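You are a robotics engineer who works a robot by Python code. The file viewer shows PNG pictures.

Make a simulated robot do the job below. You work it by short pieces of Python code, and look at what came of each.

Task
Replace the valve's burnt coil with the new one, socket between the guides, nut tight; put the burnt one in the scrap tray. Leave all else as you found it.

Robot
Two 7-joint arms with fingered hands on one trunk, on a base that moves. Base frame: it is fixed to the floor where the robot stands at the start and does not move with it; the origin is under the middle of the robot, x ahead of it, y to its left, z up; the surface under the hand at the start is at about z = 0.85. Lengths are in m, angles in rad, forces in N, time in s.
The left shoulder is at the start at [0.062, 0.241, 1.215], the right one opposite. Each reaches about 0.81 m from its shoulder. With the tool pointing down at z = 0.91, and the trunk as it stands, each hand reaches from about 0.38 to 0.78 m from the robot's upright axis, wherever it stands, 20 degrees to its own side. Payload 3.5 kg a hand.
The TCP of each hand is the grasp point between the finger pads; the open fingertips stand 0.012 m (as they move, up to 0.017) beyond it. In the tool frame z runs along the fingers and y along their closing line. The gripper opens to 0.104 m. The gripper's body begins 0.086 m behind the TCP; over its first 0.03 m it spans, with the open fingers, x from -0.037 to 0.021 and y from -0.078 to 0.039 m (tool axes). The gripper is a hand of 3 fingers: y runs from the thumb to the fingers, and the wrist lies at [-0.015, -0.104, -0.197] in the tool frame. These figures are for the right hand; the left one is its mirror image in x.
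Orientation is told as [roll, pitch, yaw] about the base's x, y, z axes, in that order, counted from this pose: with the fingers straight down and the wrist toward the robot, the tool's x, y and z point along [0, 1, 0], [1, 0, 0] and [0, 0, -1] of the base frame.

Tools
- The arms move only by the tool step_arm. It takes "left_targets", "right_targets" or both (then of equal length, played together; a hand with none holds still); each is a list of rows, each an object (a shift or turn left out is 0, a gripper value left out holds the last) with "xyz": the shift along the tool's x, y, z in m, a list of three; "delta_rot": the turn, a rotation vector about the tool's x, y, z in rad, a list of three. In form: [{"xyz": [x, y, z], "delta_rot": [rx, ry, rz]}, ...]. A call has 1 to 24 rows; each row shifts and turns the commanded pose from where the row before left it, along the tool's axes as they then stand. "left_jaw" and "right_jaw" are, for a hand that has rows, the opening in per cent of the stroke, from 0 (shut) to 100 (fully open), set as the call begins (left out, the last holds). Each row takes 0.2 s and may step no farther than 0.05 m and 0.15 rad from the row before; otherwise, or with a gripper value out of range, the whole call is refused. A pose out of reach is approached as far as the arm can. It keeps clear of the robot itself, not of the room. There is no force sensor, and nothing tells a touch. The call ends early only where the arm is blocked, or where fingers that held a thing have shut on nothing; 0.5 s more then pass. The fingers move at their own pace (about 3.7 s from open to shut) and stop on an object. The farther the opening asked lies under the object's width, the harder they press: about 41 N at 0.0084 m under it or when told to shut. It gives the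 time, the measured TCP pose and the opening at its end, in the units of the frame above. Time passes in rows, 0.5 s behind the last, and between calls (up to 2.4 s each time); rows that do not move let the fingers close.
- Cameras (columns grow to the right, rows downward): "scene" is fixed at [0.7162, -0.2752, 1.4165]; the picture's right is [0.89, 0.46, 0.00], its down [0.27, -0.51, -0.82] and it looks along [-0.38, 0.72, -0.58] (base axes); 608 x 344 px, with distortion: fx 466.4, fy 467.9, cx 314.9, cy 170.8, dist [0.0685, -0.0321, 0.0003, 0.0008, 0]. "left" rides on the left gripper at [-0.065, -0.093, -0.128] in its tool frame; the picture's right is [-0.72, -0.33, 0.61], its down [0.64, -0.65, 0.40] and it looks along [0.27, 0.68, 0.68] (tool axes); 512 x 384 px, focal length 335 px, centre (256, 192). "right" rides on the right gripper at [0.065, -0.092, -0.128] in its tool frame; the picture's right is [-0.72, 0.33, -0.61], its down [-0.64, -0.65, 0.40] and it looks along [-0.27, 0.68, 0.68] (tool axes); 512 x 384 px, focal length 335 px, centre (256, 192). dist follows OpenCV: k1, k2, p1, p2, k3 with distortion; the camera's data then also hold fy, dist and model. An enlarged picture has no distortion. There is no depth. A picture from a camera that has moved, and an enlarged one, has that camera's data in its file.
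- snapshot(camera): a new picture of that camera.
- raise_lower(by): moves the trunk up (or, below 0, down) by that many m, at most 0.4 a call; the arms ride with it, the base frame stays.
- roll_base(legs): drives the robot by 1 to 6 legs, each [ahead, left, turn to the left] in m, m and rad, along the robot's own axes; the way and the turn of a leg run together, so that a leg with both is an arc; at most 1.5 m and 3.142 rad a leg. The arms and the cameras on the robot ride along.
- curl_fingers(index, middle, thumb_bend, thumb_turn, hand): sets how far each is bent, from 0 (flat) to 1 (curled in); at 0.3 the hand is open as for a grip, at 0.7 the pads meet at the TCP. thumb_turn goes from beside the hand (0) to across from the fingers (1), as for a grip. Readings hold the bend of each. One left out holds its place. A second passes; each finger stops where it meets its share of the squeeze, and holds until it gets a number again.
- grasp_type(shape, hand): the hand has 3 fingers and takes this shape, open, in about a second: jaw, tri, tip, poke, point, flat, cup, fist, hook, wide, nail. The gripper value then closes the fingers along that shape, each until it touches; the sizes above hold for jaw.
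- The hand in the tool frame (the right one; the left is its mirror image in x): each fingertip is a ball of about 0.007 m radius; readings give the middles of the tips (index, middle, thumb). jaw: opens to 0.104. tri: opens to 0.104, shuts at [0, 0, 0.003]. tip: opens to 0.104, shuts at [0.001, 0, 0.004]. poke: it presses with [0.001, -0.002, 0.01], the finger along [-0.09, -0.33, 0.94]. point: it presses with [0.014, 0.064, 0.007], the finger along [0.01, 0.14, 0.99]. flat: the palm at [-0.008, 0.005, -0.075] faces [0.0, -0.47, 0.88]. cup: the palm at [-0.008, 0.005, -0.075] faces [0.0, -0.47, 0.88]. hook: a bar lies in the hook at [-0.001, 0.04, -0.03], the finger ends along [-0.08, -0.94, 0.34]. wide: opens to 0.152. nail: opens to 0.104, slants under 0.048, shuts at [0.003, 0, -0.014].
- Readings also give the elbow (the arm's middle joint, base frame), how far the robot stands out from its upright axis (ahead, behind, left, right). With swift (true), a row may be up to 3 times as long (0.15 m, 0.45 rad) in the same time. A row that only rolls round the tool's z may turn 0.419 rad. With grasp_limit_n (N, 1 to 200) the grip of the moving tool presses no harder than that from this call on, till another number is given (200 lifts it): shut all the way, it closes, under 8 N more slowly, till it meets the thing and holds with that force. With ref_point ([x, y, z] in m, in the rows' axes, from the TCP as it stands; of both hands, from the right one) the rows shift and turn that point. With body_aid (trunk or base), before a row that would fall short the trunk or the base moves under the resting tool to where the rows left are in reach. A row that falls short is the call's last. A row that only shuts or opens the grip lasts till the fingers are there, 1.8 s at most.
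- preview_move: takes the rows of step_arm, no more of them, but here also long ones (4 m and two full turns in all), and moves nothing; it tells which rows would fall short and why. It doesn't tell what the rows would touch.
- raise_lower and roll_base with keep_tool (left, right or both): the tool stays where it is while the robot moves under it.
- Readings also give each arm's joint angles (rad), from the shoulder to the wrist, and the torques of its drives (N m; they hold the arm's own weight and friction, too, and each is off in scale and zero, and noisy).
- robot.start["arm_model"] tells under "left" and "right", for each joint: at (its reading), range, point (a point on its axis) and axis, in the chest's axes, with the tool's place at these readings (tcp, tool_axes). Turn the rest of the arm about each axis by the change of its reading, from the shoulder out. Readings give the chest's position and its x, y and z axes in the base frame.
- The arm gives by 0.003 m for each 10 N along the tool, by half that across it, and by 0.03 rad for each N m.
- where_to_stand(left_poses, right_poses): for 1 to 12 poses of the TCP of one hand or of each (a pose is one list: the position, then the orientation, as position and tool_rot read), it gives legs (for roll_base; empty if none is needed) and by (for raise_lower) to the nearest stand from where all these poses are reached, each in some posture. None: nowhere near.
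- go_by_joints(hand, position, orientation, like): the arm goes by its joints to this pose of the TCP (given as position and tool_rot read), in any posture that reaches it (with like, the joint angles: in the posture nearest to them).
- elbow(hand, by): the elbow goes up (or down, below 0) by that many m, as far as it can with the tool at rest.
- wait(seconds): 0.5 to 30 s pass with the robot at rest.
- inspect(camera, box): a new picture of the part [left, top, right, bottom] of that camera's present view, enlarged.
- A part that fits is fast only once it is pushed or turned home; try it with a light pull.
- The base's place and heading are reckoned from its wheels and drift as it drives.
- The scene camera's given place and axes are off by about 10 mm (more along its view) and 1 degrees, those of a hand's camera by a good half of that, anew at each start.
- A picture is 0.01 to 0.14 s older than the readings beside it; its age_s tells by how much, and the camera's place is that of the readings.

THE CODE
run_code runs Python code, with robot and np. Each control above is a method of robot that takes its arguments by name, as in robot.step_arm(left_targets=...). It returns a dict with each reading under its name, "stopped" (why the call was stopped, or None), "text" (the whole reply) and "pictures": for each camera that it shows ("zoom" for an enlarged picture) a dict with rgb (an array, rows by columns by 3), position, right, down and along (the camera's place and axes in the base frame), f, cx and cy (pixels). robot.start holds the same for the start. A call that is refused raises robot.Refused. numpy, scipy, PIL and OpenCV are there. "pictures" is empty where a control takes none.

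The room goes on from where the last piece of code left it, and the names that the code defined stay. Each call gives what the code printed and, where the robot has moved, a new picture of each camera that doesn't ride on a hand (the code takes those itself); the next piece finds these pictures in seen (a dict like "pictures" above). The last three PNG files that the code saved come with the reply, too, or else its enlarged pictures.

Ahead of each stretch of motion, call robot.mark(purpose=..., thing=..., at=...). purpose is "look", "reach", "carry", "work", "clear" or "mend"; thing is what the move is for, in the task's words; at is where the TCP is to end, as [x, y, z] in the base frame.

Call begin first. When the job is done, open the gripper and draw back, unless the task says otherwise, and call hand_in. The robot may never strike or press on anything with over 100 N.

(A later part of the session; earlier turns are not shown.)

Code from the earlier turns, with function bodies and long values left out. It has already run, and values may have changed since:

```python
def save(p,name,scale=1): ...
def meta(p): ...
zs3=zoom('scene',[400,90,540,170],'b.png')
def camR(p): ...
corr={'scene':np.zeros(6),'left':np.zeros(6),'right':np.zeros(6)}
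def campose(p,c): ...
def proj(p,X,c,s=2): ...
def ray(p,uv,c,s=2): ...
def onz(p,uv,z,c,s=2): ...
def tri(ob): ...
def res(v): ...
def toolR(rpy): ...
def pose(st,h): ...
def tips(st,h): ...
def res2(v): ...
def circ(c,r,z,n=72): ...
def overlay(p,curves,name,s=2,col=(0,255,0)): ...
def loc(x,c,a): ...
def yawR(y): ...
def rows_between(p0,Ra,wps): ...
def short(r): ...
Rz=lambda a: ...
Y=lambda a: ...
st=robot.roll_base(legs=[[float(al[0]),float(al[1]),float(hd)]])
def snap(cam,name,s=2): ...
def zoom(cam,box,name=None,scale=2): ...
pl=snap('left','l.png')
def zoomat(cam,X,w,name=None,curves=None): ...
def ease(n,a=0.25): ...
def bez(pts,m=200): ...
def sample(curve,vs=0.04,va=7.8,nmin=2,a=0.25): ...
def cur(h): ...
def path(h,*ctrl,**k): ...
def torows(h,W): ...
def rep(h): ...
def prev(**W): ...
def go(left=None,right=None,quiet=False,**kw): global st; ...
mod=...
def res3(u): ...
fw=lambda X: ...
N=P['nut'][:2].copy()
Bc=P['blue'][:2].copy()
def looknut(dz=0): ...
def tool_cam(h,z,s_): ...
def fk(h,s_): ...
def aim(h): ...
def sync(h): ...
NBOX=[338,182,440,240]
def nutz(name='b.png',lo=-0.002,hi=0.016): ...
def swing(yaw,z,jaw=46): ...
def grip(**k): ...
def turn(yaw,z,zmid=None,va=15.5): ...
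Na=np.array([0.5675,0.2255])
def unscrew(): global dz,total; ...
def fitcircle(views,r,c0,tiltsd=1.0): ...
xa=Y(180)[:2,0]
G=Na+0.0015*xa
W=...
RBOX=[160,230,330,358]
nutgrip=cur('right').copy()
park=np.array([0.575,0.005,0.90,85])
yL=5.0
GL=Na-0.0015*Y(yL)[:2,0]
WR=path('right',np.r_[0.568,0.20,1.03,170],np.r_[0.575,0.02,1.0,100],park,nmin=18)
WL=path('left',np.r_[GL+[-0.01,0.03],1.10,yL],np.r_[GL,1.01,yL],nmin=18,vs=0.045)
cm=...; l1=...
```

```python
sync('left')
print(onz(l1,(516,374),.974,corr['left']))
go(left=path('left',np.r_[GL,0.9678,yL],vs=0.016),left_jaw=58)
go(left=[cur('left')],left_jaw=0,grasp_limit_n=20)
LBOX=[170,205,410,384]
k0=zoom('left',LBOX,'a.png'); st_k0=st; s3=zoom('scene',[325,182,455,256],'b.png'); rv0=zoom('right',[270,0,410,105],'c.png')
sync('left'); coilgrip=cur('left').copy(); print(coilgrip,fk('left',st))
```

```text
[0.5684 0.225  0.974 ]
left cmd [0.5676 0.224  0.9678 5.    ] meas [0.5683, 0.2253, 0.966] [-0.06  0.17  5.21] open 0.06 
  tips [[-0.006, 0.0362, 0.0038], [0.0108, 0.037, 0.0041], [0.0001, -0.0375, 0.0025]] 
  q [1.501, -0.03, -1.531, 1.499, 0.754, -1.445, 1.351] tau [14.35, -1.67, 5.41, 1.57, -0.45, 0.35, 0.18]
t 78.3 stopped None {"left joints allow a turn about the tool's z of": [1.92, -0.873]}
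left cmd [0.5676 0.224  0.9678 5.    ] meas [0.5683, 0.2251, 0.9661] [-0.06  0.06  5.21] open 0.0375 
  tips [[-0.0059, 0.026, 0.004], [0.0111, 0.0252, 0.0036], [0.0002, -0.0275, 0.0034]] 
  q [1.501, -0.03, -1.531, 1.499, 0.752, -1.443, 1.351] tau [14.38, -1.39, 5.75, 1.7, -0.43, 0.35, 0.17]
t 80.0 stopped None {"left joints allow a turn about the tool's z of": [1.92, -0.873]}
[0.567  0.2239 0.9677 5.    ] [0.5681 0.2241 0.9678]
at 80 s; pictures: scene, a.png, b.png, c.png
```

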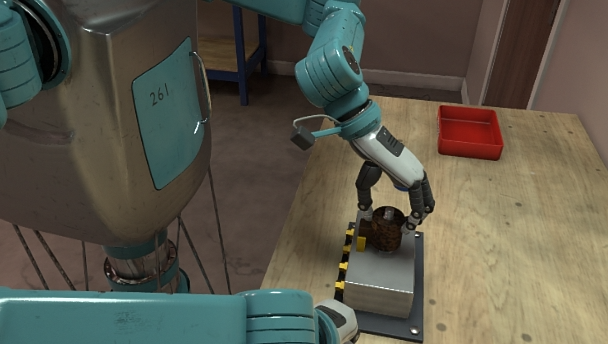

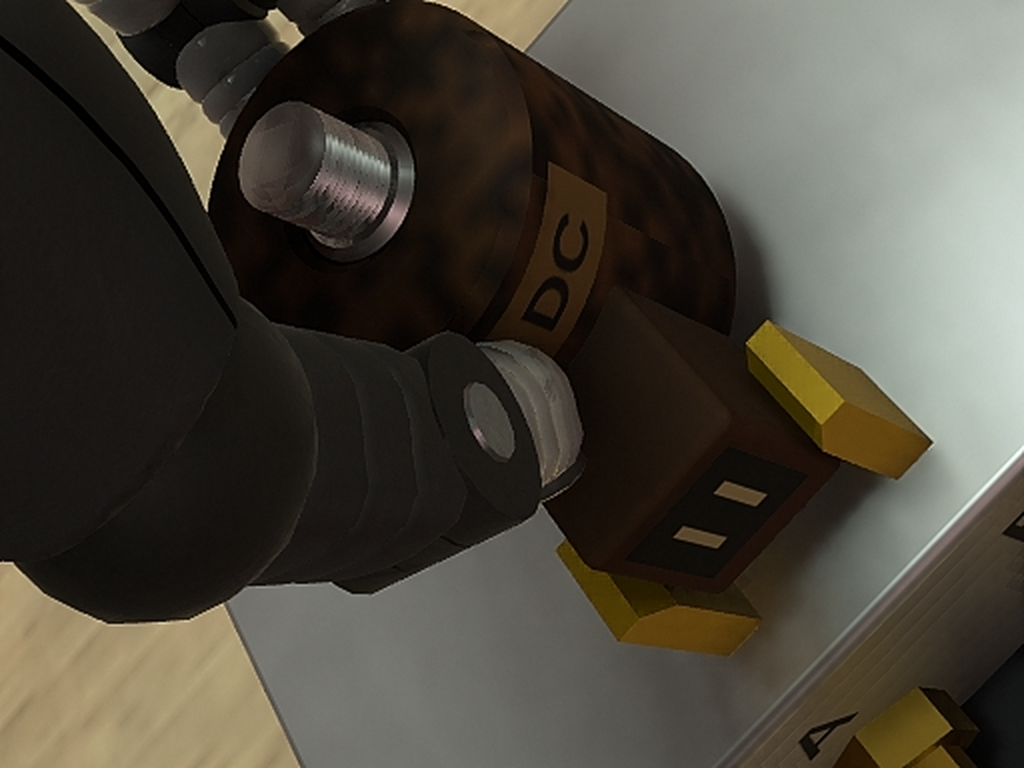

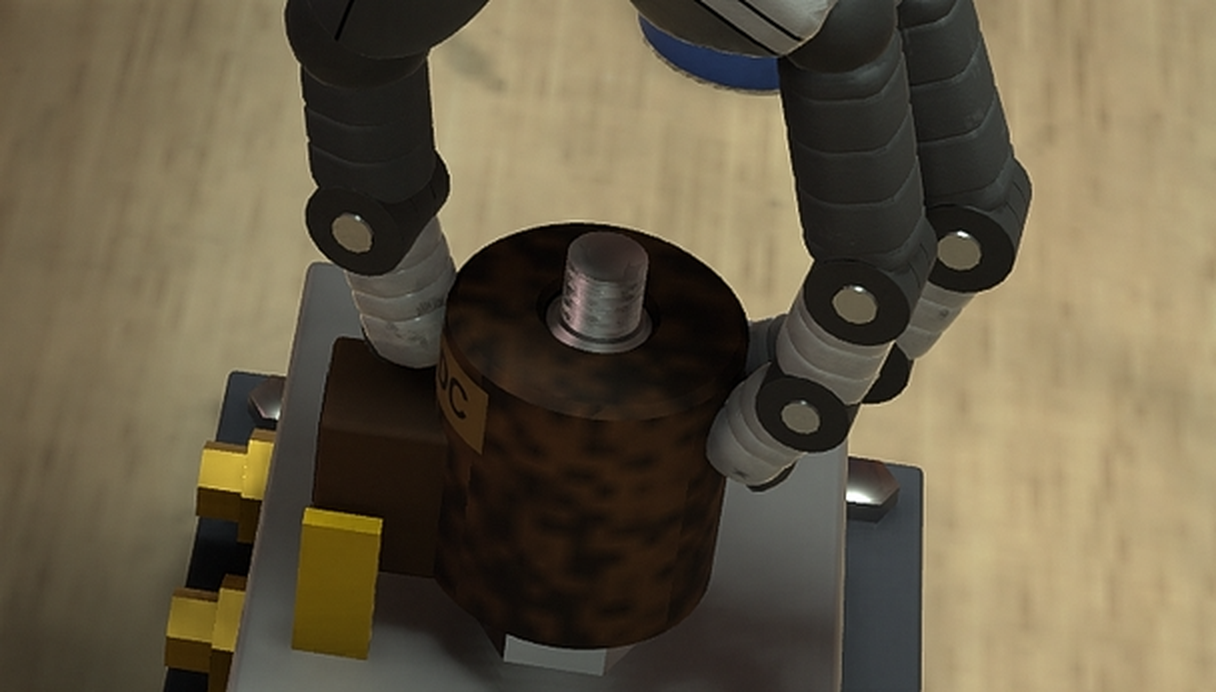

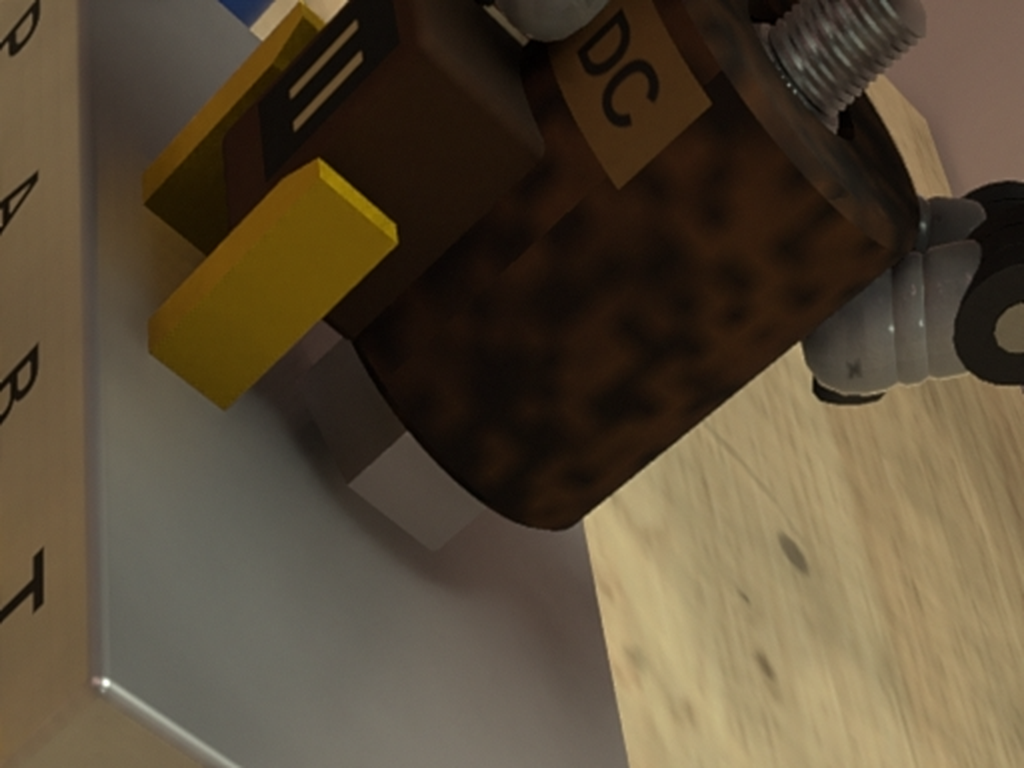

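```python
tc=np.array([onz(pl,uv,.89,corr['left']) for uv in [(668,140),(773,223),(559,409),(499,298)]]); print(tc,tc.mean(0))
ts=np.array([onz(zs3,uv,.89,corr['scene']) for uv in [(903,488),(362,428),(350,127),(826,174)]]); print(ts,ts.mean(0))
T=(tc.mean(0)+ts.mean(0))[:2]/2
robot.mark(purpose='carry',thing='burnt coil',at=[float(T[0]),float(T[1]),0.896])
GL2=np.array([0.5676,0.2243])
go(left=path('left',np.r_[GL2,1.040,yL],vs=0.014))
k1=zoom('left',LBOX,'a.png'); st_k1=st; s4=zoom('scene',[315,150,475,241],'b.png'); rv1=zoom('right',[270,0,410,105],'c.png')
print(aim('left').mean(0),fk('left',st))
```

```text
[[0.6719 0.6508 0.89  ]
 [0.5549 0.6141 0.89  ]
 [0.5058 0.7776 0.89  ]
 [0.6274 0.8125 0.89  ]] [0.59   0.7138 0.89  ]
[[0.6725 0.6511 0.89  ]
 [0.5491 0.6152 0.89  ]
 [0.5014 0.7764 0.89  ]
 [0.625  0.8125 0.89  ]] [0.587  0.7138 0.89  ]
left cmd [0.5676 0.2243 1.04   5.    ] meas [0.5684, 0.2263, 1.04] [-0.06  0.06  5.21] open 0.0366 
  tips [[-0.0059, 0.026, 0.004], [0.0111, 0.0252, 0.0036], [0.0002, -0.0275, 0.0034]] 
  q [1.67, -0.03, -1.482, 1.511, 0.922, -1.501, 1.332] tau [15.06, -1.02, 6.22, 0.8, -0.76, 0.5, 0.2]
t 81.8 stopped None {"left joints allow a turn about the tool's z of": [1.92, -0.873]}
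[0.5675 0.2245 1.04  ] [0.5681 0.2251 1.0401]
at 82 s; pictures: scene, a.png, b.png, c.png
```

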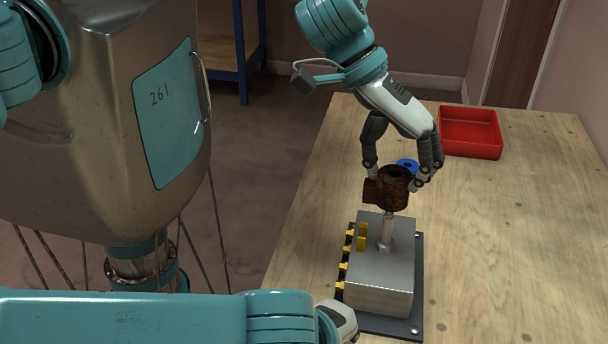

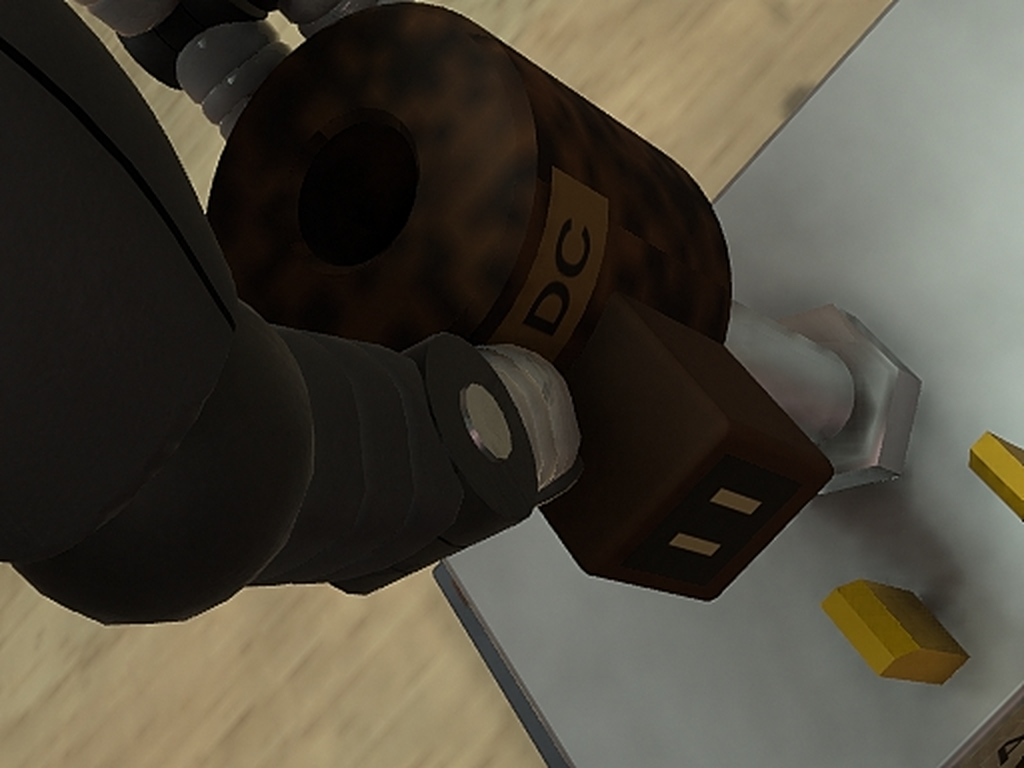

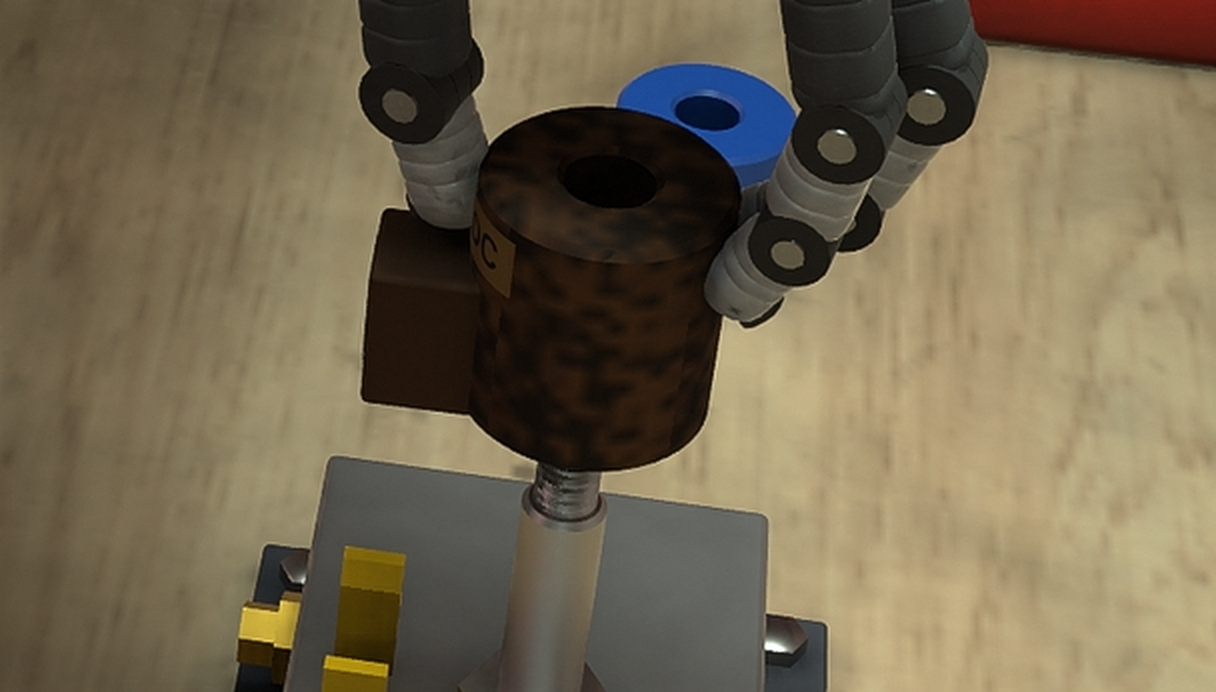

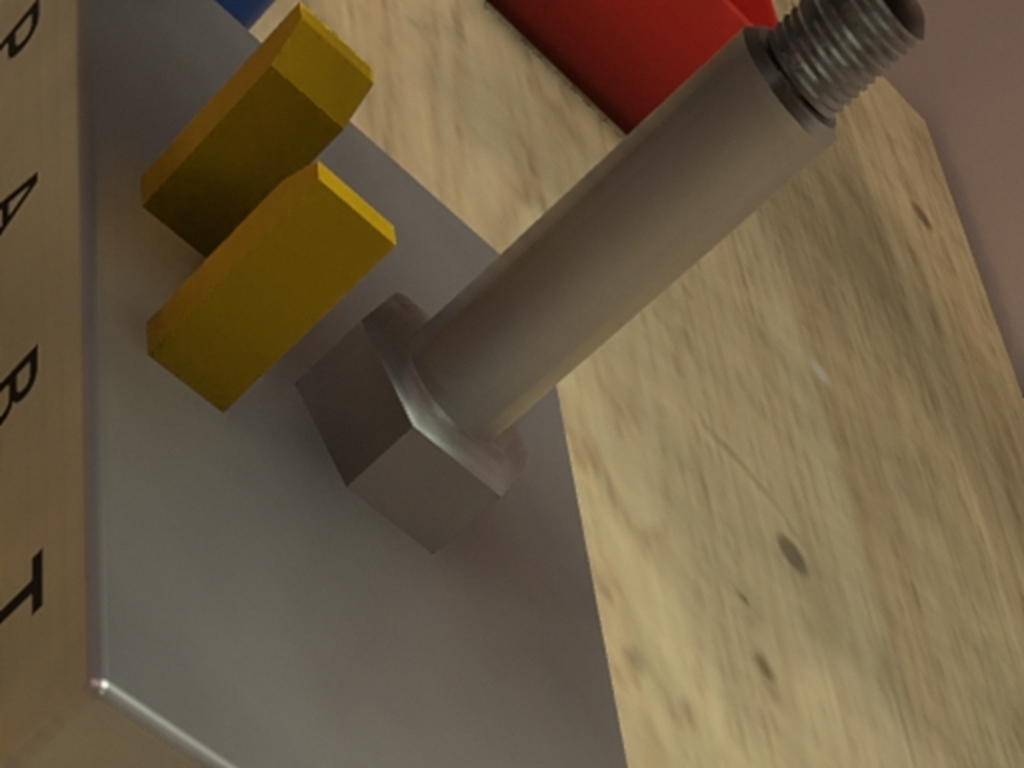

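```python
sync('left')
TP=np.array([0.588,0.708])
W=path('left',np.r_[0.57,0.40,1.06,2],np.r_[TP,1.06,-10],np.r_[TP,1.0,-10],np.r_[TP,0.8960,-10],vs=0.045,a=0.33); print(W)
yP=yL-130.9
GB=Bc-0.0015*Y(yP)[:2,0]
if prev(left=W):
    go(left=W)
    zoom('left',LBOX,'a.png'); zoom('scene',[400,80,560,171],'b.png')
```

```text
[[  0.5677   0.2351   1.0412   4.8112]
 [  0.5681   0.2535   1.043    4.445 ]
 [  0.5687   0.2798   1.0452   3.8575]
 [  0.5697   0.314    1.0474   3.0075]
 [  0.5712   0.3561   1.0493   1.8601]
 [  0.5729   0.4004   1.0502   0.5636]
 [  0.5748   0.4447   1.0499  -0.8063]
 [  0.5768   0.489    1.0482  -2.2349]
 [  0.5788   0.5331   1.0446  -3.711 ]
 [  0.581    0.5769   1.0385  -5.2223]
 [  0.5832   0.62     1.0283  -6.7475]
 [  0.5854   0.6606   1.011   -8.2243]
 [  0.5871   0.6916   0.9829  -9.3753]
 [  0.5878   0.7044   0.9513  -9.8627]
 [  0.588    0.7075   0.9251  -9.9819]
 [  0.588    0.708    0.9066  -9.9992]
 [  0.588    0.708    0.896  -10.    ]]
preview: ['every row is in reach']
left cmd [  0.588   0.708   0.896 -10.   ] meas [0.5893, 0.7091, 0.8972] [ 0.   -0.17 -9.85] open 0.0366 
  tips [[-0.0059, 0.026, 0.004], [0.0111, 0.0252, 0.0036], [0.0002, -0.0275, 0.0034]] 
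  q [1.333, 0.707, -1.274, 0.86, 1.599, -0.84, -0.454] tau [15.62, 1.78, 4.66, 2.32, 0.3, 0.84, 0.22]
t 85.5 stopped None {"left joints allow a turn about the tool's z of": [0.175, -1.745]}
at 86 s; pictures: scene, a.png, b.png
```

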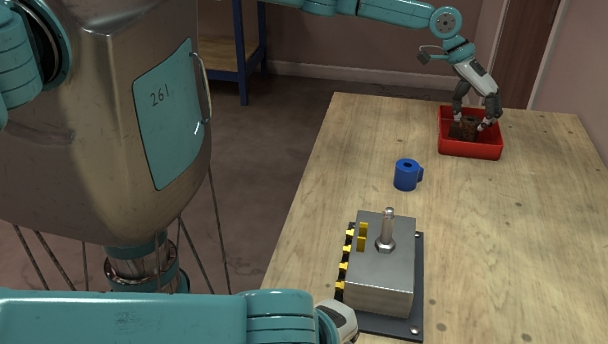

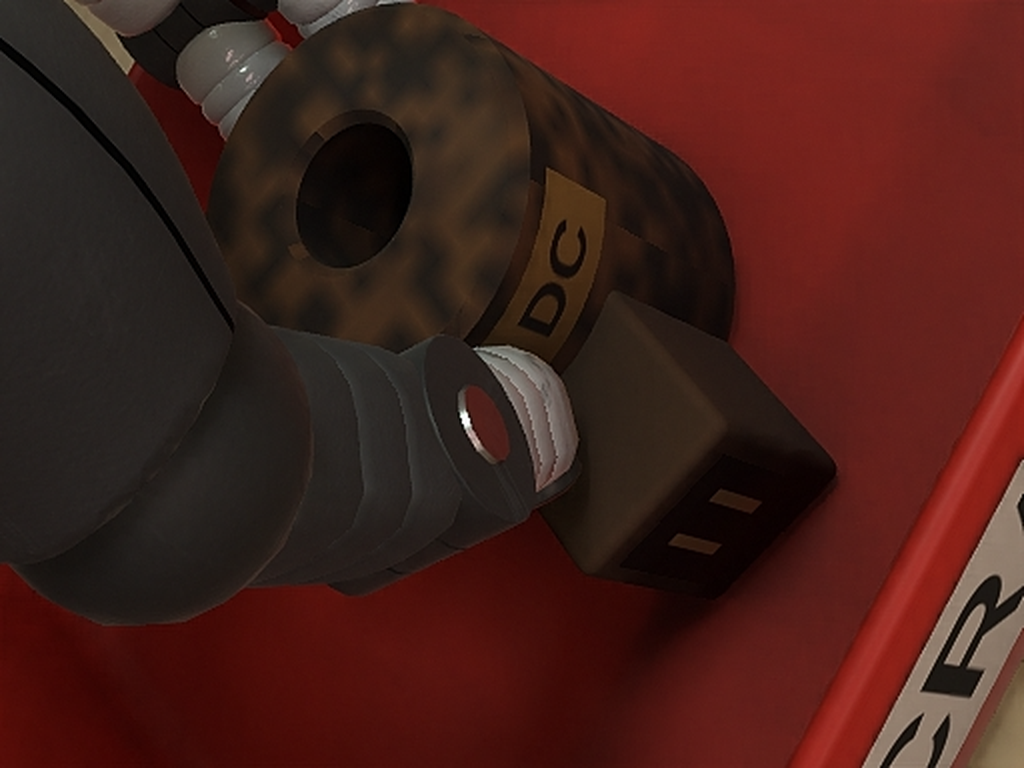

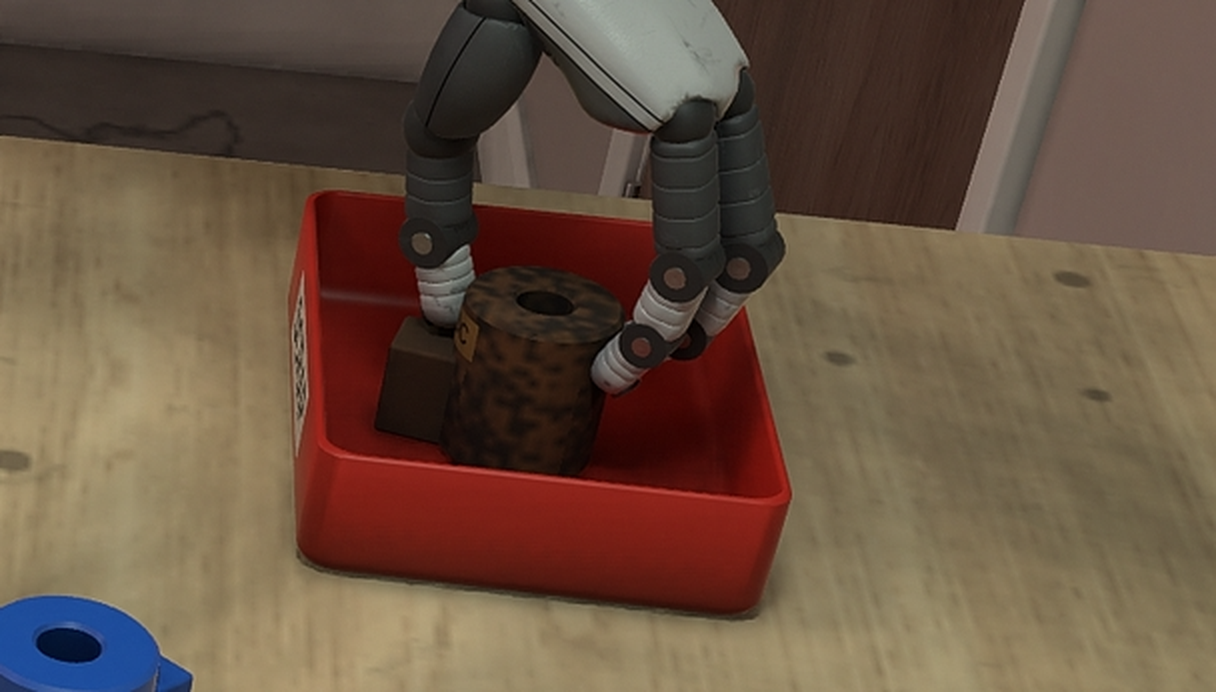

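```python
sync('left')
c=cur('left')
W=path('left',np.r_[c[:2],0.99,-10],np.r_[c[:2]+[-0.02,-0.04],1.0,-22],np.r_[GB,1.0,yP+5],np.r_[GB,0.925,yP],va=8.4,a=0.2); print(len(W)); print(W[:6])
if prev(left=W) and prev(left=np.vstack([W[2::2],np.r_[GB,0.894,yP]])):
    robot.mark(purpose='clear',thing='burnt coil',at=[float(c[0]),float(c[1]),0.95])
    go(left=[cur('left')],left_jaw=61)
    robot.mark(purpose='reach',thing='new coil',at=[float(GB[0]),float(GB[1]),0.894])
    go(left=W)
    print(aim('left').mean(0),fk('left',st))
    l2=zoomat('left',np.r_[Bc,.90],220,'a.png',cm(Bc,.90)+list(tips(st,'left')))
    s5=zoomat('scene',np.r_[Bc,.90],102,'b.png',cm(Bc,.90)+list(tips(st,'left')))
```

```text
18
[[  0.5885   0.7079   0.9069 -10.0766]
 [  0.5875   0.7053   0.9284 -10.9769]
 [  0.5828   0.6929   0.9569 -16.0172]
 [  0.5765   0.6744   0.9724 -24.0933]
 [  0.5709   0.6567   0.9799 -32.1694]
 [  0.5656   0.6395   0.984  -40.2455]]
preview: ['every row is in reach']
preview: ['every row is in reach']
left cmd [  0.5887   0.7081   0.8958 -10.    ] meas [0.589, 0.7082, 0.8961] [ 0.   -0.06 -9.85] open 0.0639 
  tips [[-0.0055, 0.039, 0.0042], [0.0106, 0.0376, 0.0039], [0.0002, -0.0395, 0.003]] 
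  q [1.332, 0.71, -1.274, 0.864, 1.597, -0.84, -0.452] tau [15.89, 1.59, 4.31, 1.56, 0.28, 0.66, 0.17]
t 86.9 stopped None {"left joints allow a turn about the tool's z of": [0.175, -1.745]}
left cmd [   0.5206    0.4749    0.925  -125.9   ] meas [0.5215, 0.4762, 0.9242] [  -0.11   -0.29 -125.99] open 0.0636 
  tips [[-0.0055, 0.039, 0.0042], [0.0106, 0.0376, 0.0039], [0.0002, -0.0395, 0.003]] 
  q [1.435, 0.23, -1.293, 0.672, 1.824, -1.819, -2.021] tau [17.13, -0.09, 3.27, 2.25, 0.49, -0.08, 0.22]
t 91.2 stopped None {"left joints allow a turn about the tool's z of": [0.349, -4.712]}
[0.5202 0.4752 0.9253] [0.5202 0.4745 0.9247]
at 91 s; pictures: scene, a.png, b.png
```

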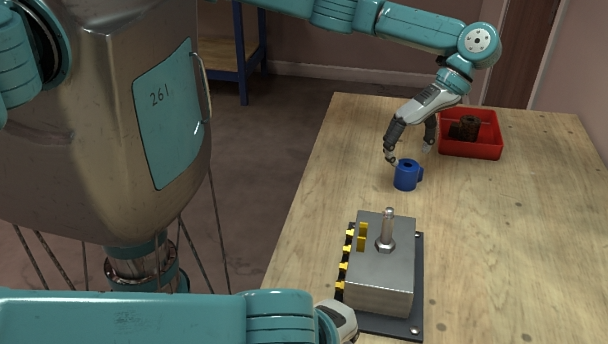

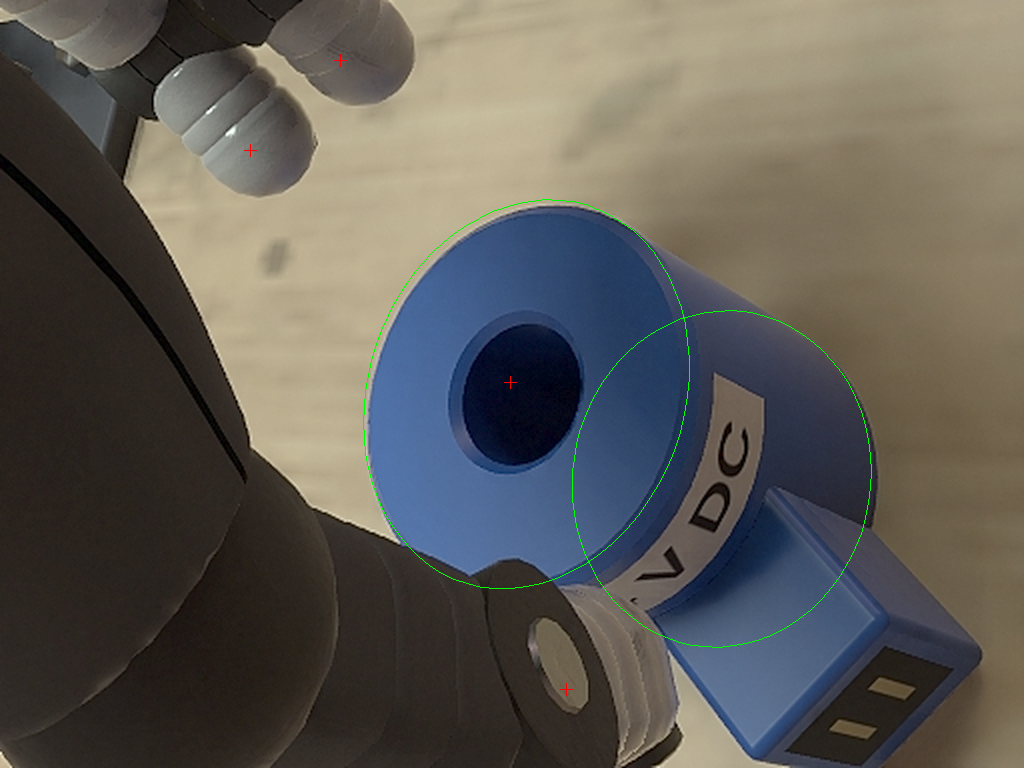

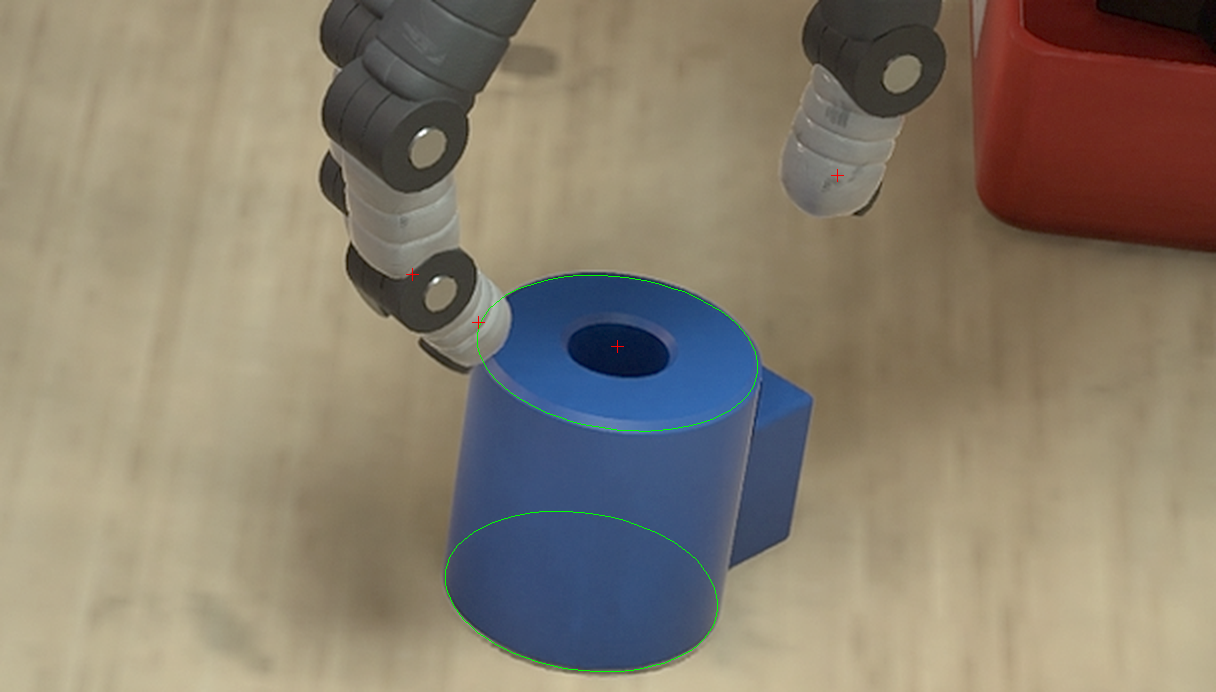

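```python
sync('left')
print(onz(l2,(516,392),.90,corr['left']),Bc)
GB2=GB+np.array([0.0003,0.0003])
go(left=path('left',np.r_[GB2,0.8937,yP],vs=0.016),left_jaw=57)
go(left=[cur('left')],left_jaw=0,grasp_limit_n=20)
n0=zoom('left',LBOX,'a.png'); st_n0=st
s5=zoomat('scene',np.r_[Bc,.90],102,'b.png',cm(Bc,.90))
```

```text
[0.5225 0.4753 0.9   ] [0.5218 0.474 ]
left cmd [   0.5209    0.4752    0.8937 -125.9   ] meas [0.522, 0.4745, 0.8943] [  -0.11   -0.34 -125.99] open 0.0576 
  tips [[-0.0068, 0.0359, 0.0038], [0.0113, 0.0363, 0.0039], [-0.0004, -0.0374, 0.002]] 
  q [1.398, 0.175, -1.3, 0.552, 1.789, -1.787, -2.107] tau [16.59, -0.56, 2.57, 2.12, 0.39, -0.13, 0.22]
t 92.0 stopped None {"left joints allow a turn about the tool's z of": [0.175, -5.061]}
left cmd [   0.5209    0.4752    0.8937 -125.9   ] meas [0.5221, 0.4747, 0.8943] [  -0.11   -0.34 -125.99] open 0.0381 
  tips [[-0.0078, 0.0266, 0.0041], [0.0107, 0.0257, 0.0041], [0.0003, -0.0267, 0.003]] 
  q [1.398, 0.175, -1.3, 0.552, 1.789, -1.787, -2.107] tau [16.88, -1.03, 2.64, 2.25, 0.42, -0.33, 0.25]
t 93.6 stopped None {"left joints allow a turn about the tool's z of": [0.175, -5.061]}
at 94 s; pictures: scene, a.png, b.png
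```

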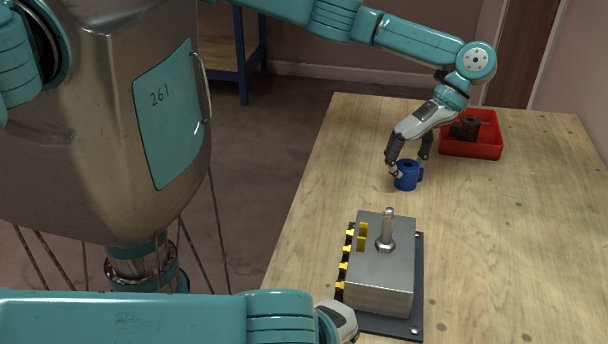

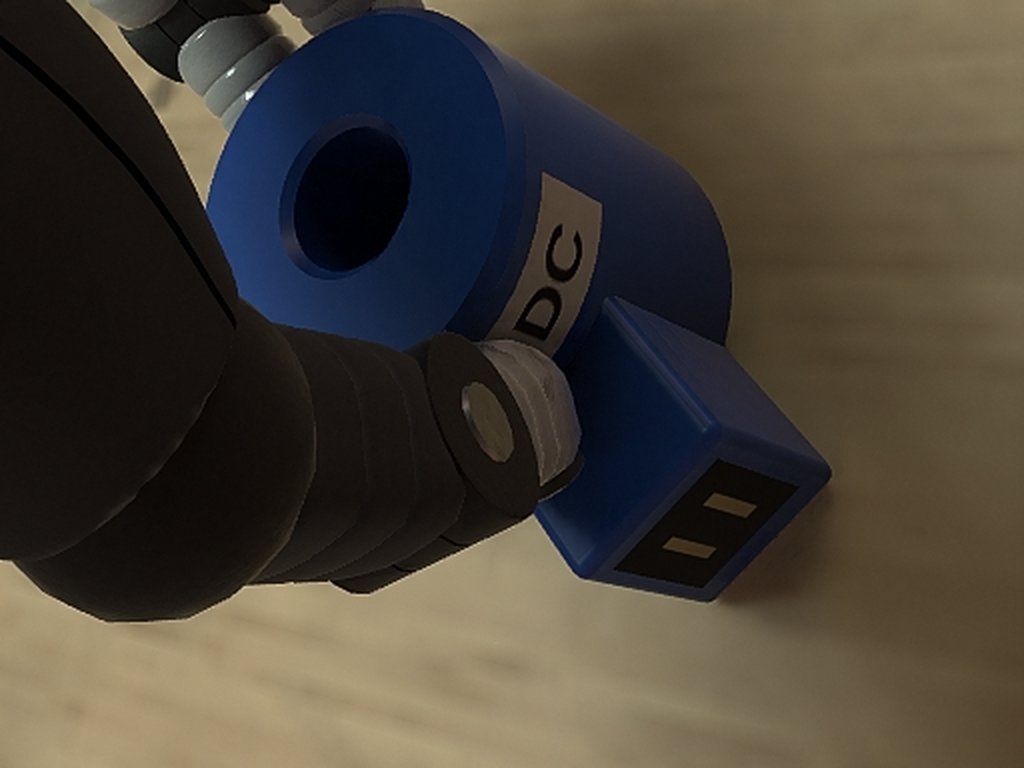

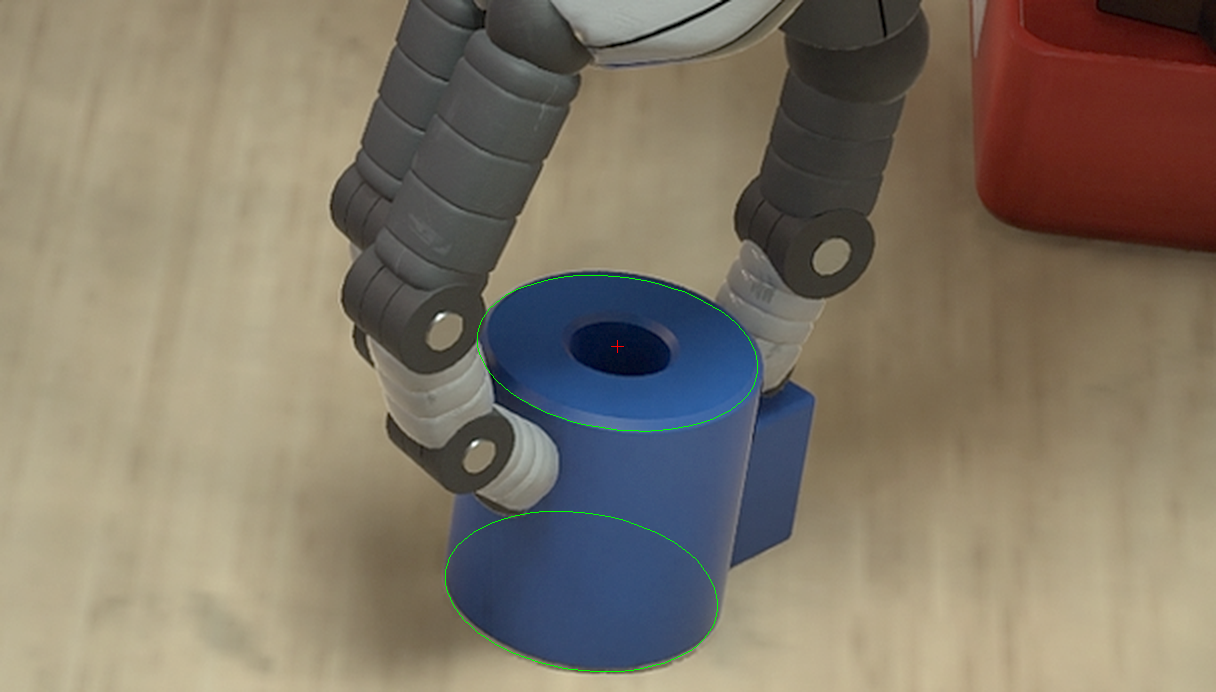

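```python
sync('left'); c=cur('left')
GN=GL2+np.array([0.0002,-0.0004])
W=path('left',np.r_[c[:2],1.04,yP+20],np.r_[0.545,0.36,1.10,-50],np.r_[GN,1.08,yL],np.r_[GN,1.038,yL],va=8.4,a=0.22); print(W)
if prev(left=W):
    robot.mark(purpose='carry',thing='new coil',at=[float(GN[0]),float(GN[1]),0.9675])
    go(left=W)
    print(aim('left').mean(0),fk('left',st))
    n1=zoom('left',LBOX,'a.png'); s6=zoom('scene',[315,150,475,241]); overlay(s6,cm(N,1.0445),'b.png'); rv2=zoom('right',[330,0,470,105],'c.png')
```

```text
[[   0.5213    0.4748    0.9045 -124.3395]
 [   0.5216    0.473     0.9246 -120.8434]
 [   0.5228    0.4672    0.9519 -114.6984]
 [   0.525     0.4565    0.9794 -106.482 ]
 [   0.5275    0.4436    1.0009  -98.1601]
 [   0.5303    0.4294    1.0181  -89.8382]
 [   0.5332    0.4141    1.032   -81.5162]
 [   0.5363    0.398     1.0433  -73.1943]
 [   0.5395    0.3813    1.0525  -64.8724]
 [   0.5427    0.3641    1.0597  -56.5504]
 [   0.546     0.3463    1.0652  -48.2285]
 [   0.5493    0.3282    1.069   -39.9066]
 [   0.5527    0.3096    1.0711  -31.5847]
 [   0.5561    0.2907    1.0713  -23.2627]
 [   0.5595    0.2715    1.0695  -14.9408]
 [   0.5629    0.2522    1.0647   -6.7244]
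 [   0.5655    0.2373    1.0577   -0.4989]
 [   0.5673    0.227     1.048     3.7357]
 [   0.5678    0.2239    1.038     5.    ]]
preview: ['every row is in reach']
left cmd [0.5678 0.2239 1.038  5.    ] meas [0.5665, 0.2254, 1.0386] [-0.06  0.    5.04] open 0.0373 
  tips [[-0.0053, 0.0259, 0.0036], [0.0107, 0.0257, 0.0041], [-0.0005, -0.0283, 0.0037]] 
  q [1.709, -0.026, -1.531, 1.518, 0.96, -1.466, 1.36] tau [15.05, -0.59, 6.72, 0.44, -0.67, 0.37, 0.21]
t 97.9 stopped None {"left joints allow a turn about the tool's z of": [1.92, -0.873]}
[0.5672 0.2235 1.0381] [0.5667 0.2257 1.0379]
at 98 s; pictures: scene, a.png, b.png, c.png
```

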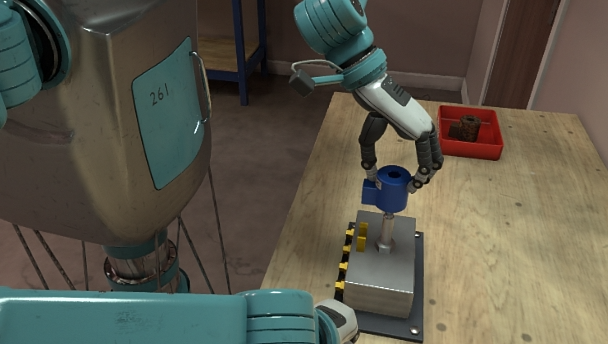

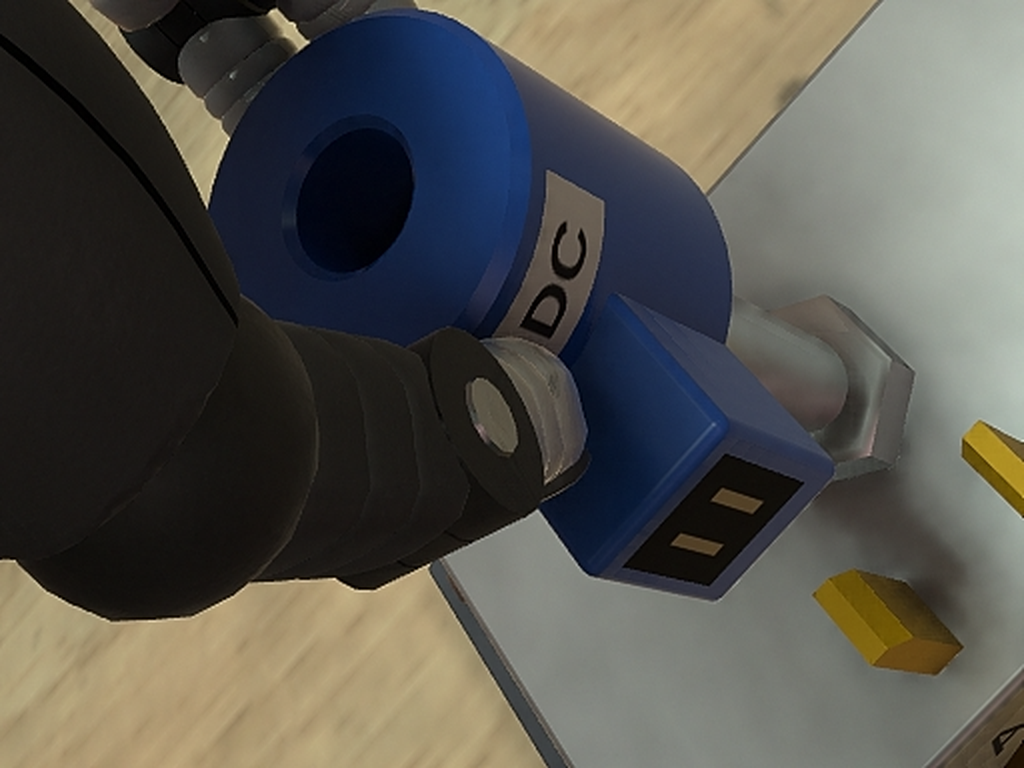

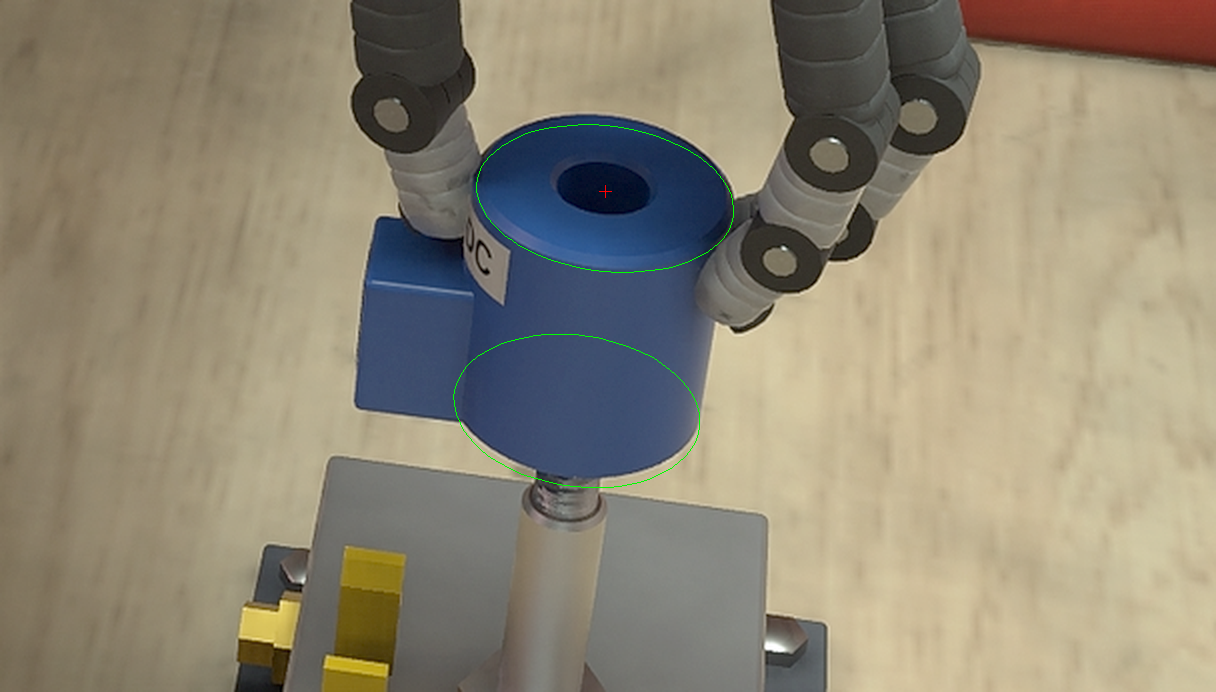

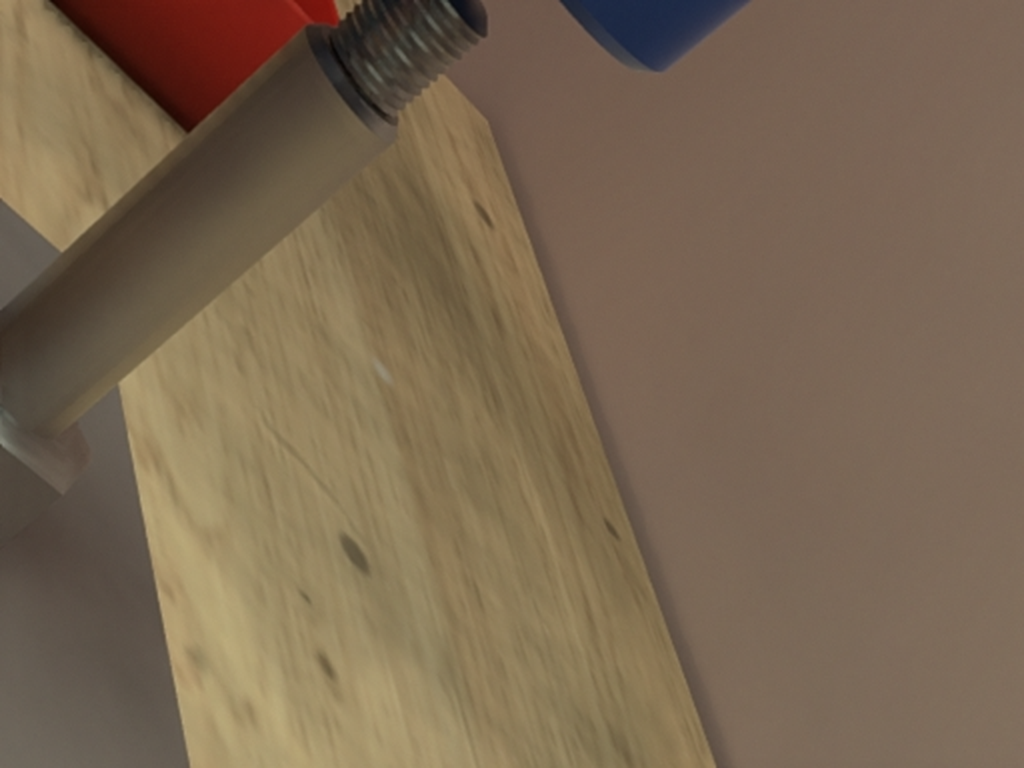

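```python
sync('left')
GN=np.array([0.5681,0.2232])
go(left=path('left',np.r_[GN,1.034,yL],np.r_[GN,1.03,yL],np.r_[GN,1.008,yL],vs=0.007))
n2=zoom('left',LBOX,'a.png'); s7=zoom('scene',[315,165,475,256]); overlay(s7,cm(N,1.0145),'b.png'); rv3=zoom('right',[270,0,410,105],'c.png')
```

```text
left cmd [0.5681 0.2232 1.008  5.    ] meas [0.5688, 0.2233, 1.0085] [-0.06  0.    4.93] open 0.0373 
  tips [[-0.0071, 0.0255, 0.0036], [0.0107, 0.0257, 0.0041], [0.0004, -0.0278, 0.0025]] 
  q [1.653, -0.03, -1.569, 1.508, 0.904, -1.428, 1.377] tau [15.37, -0.86, 6.39, 0.77, -0.78, 0.4, 0.22]
t 99.5 stopped None {"left joints allow a turn about the tool's z of": [1.92, -0.873]}
at 100 s; pictures: scene, a.png, b.png, c.png
```

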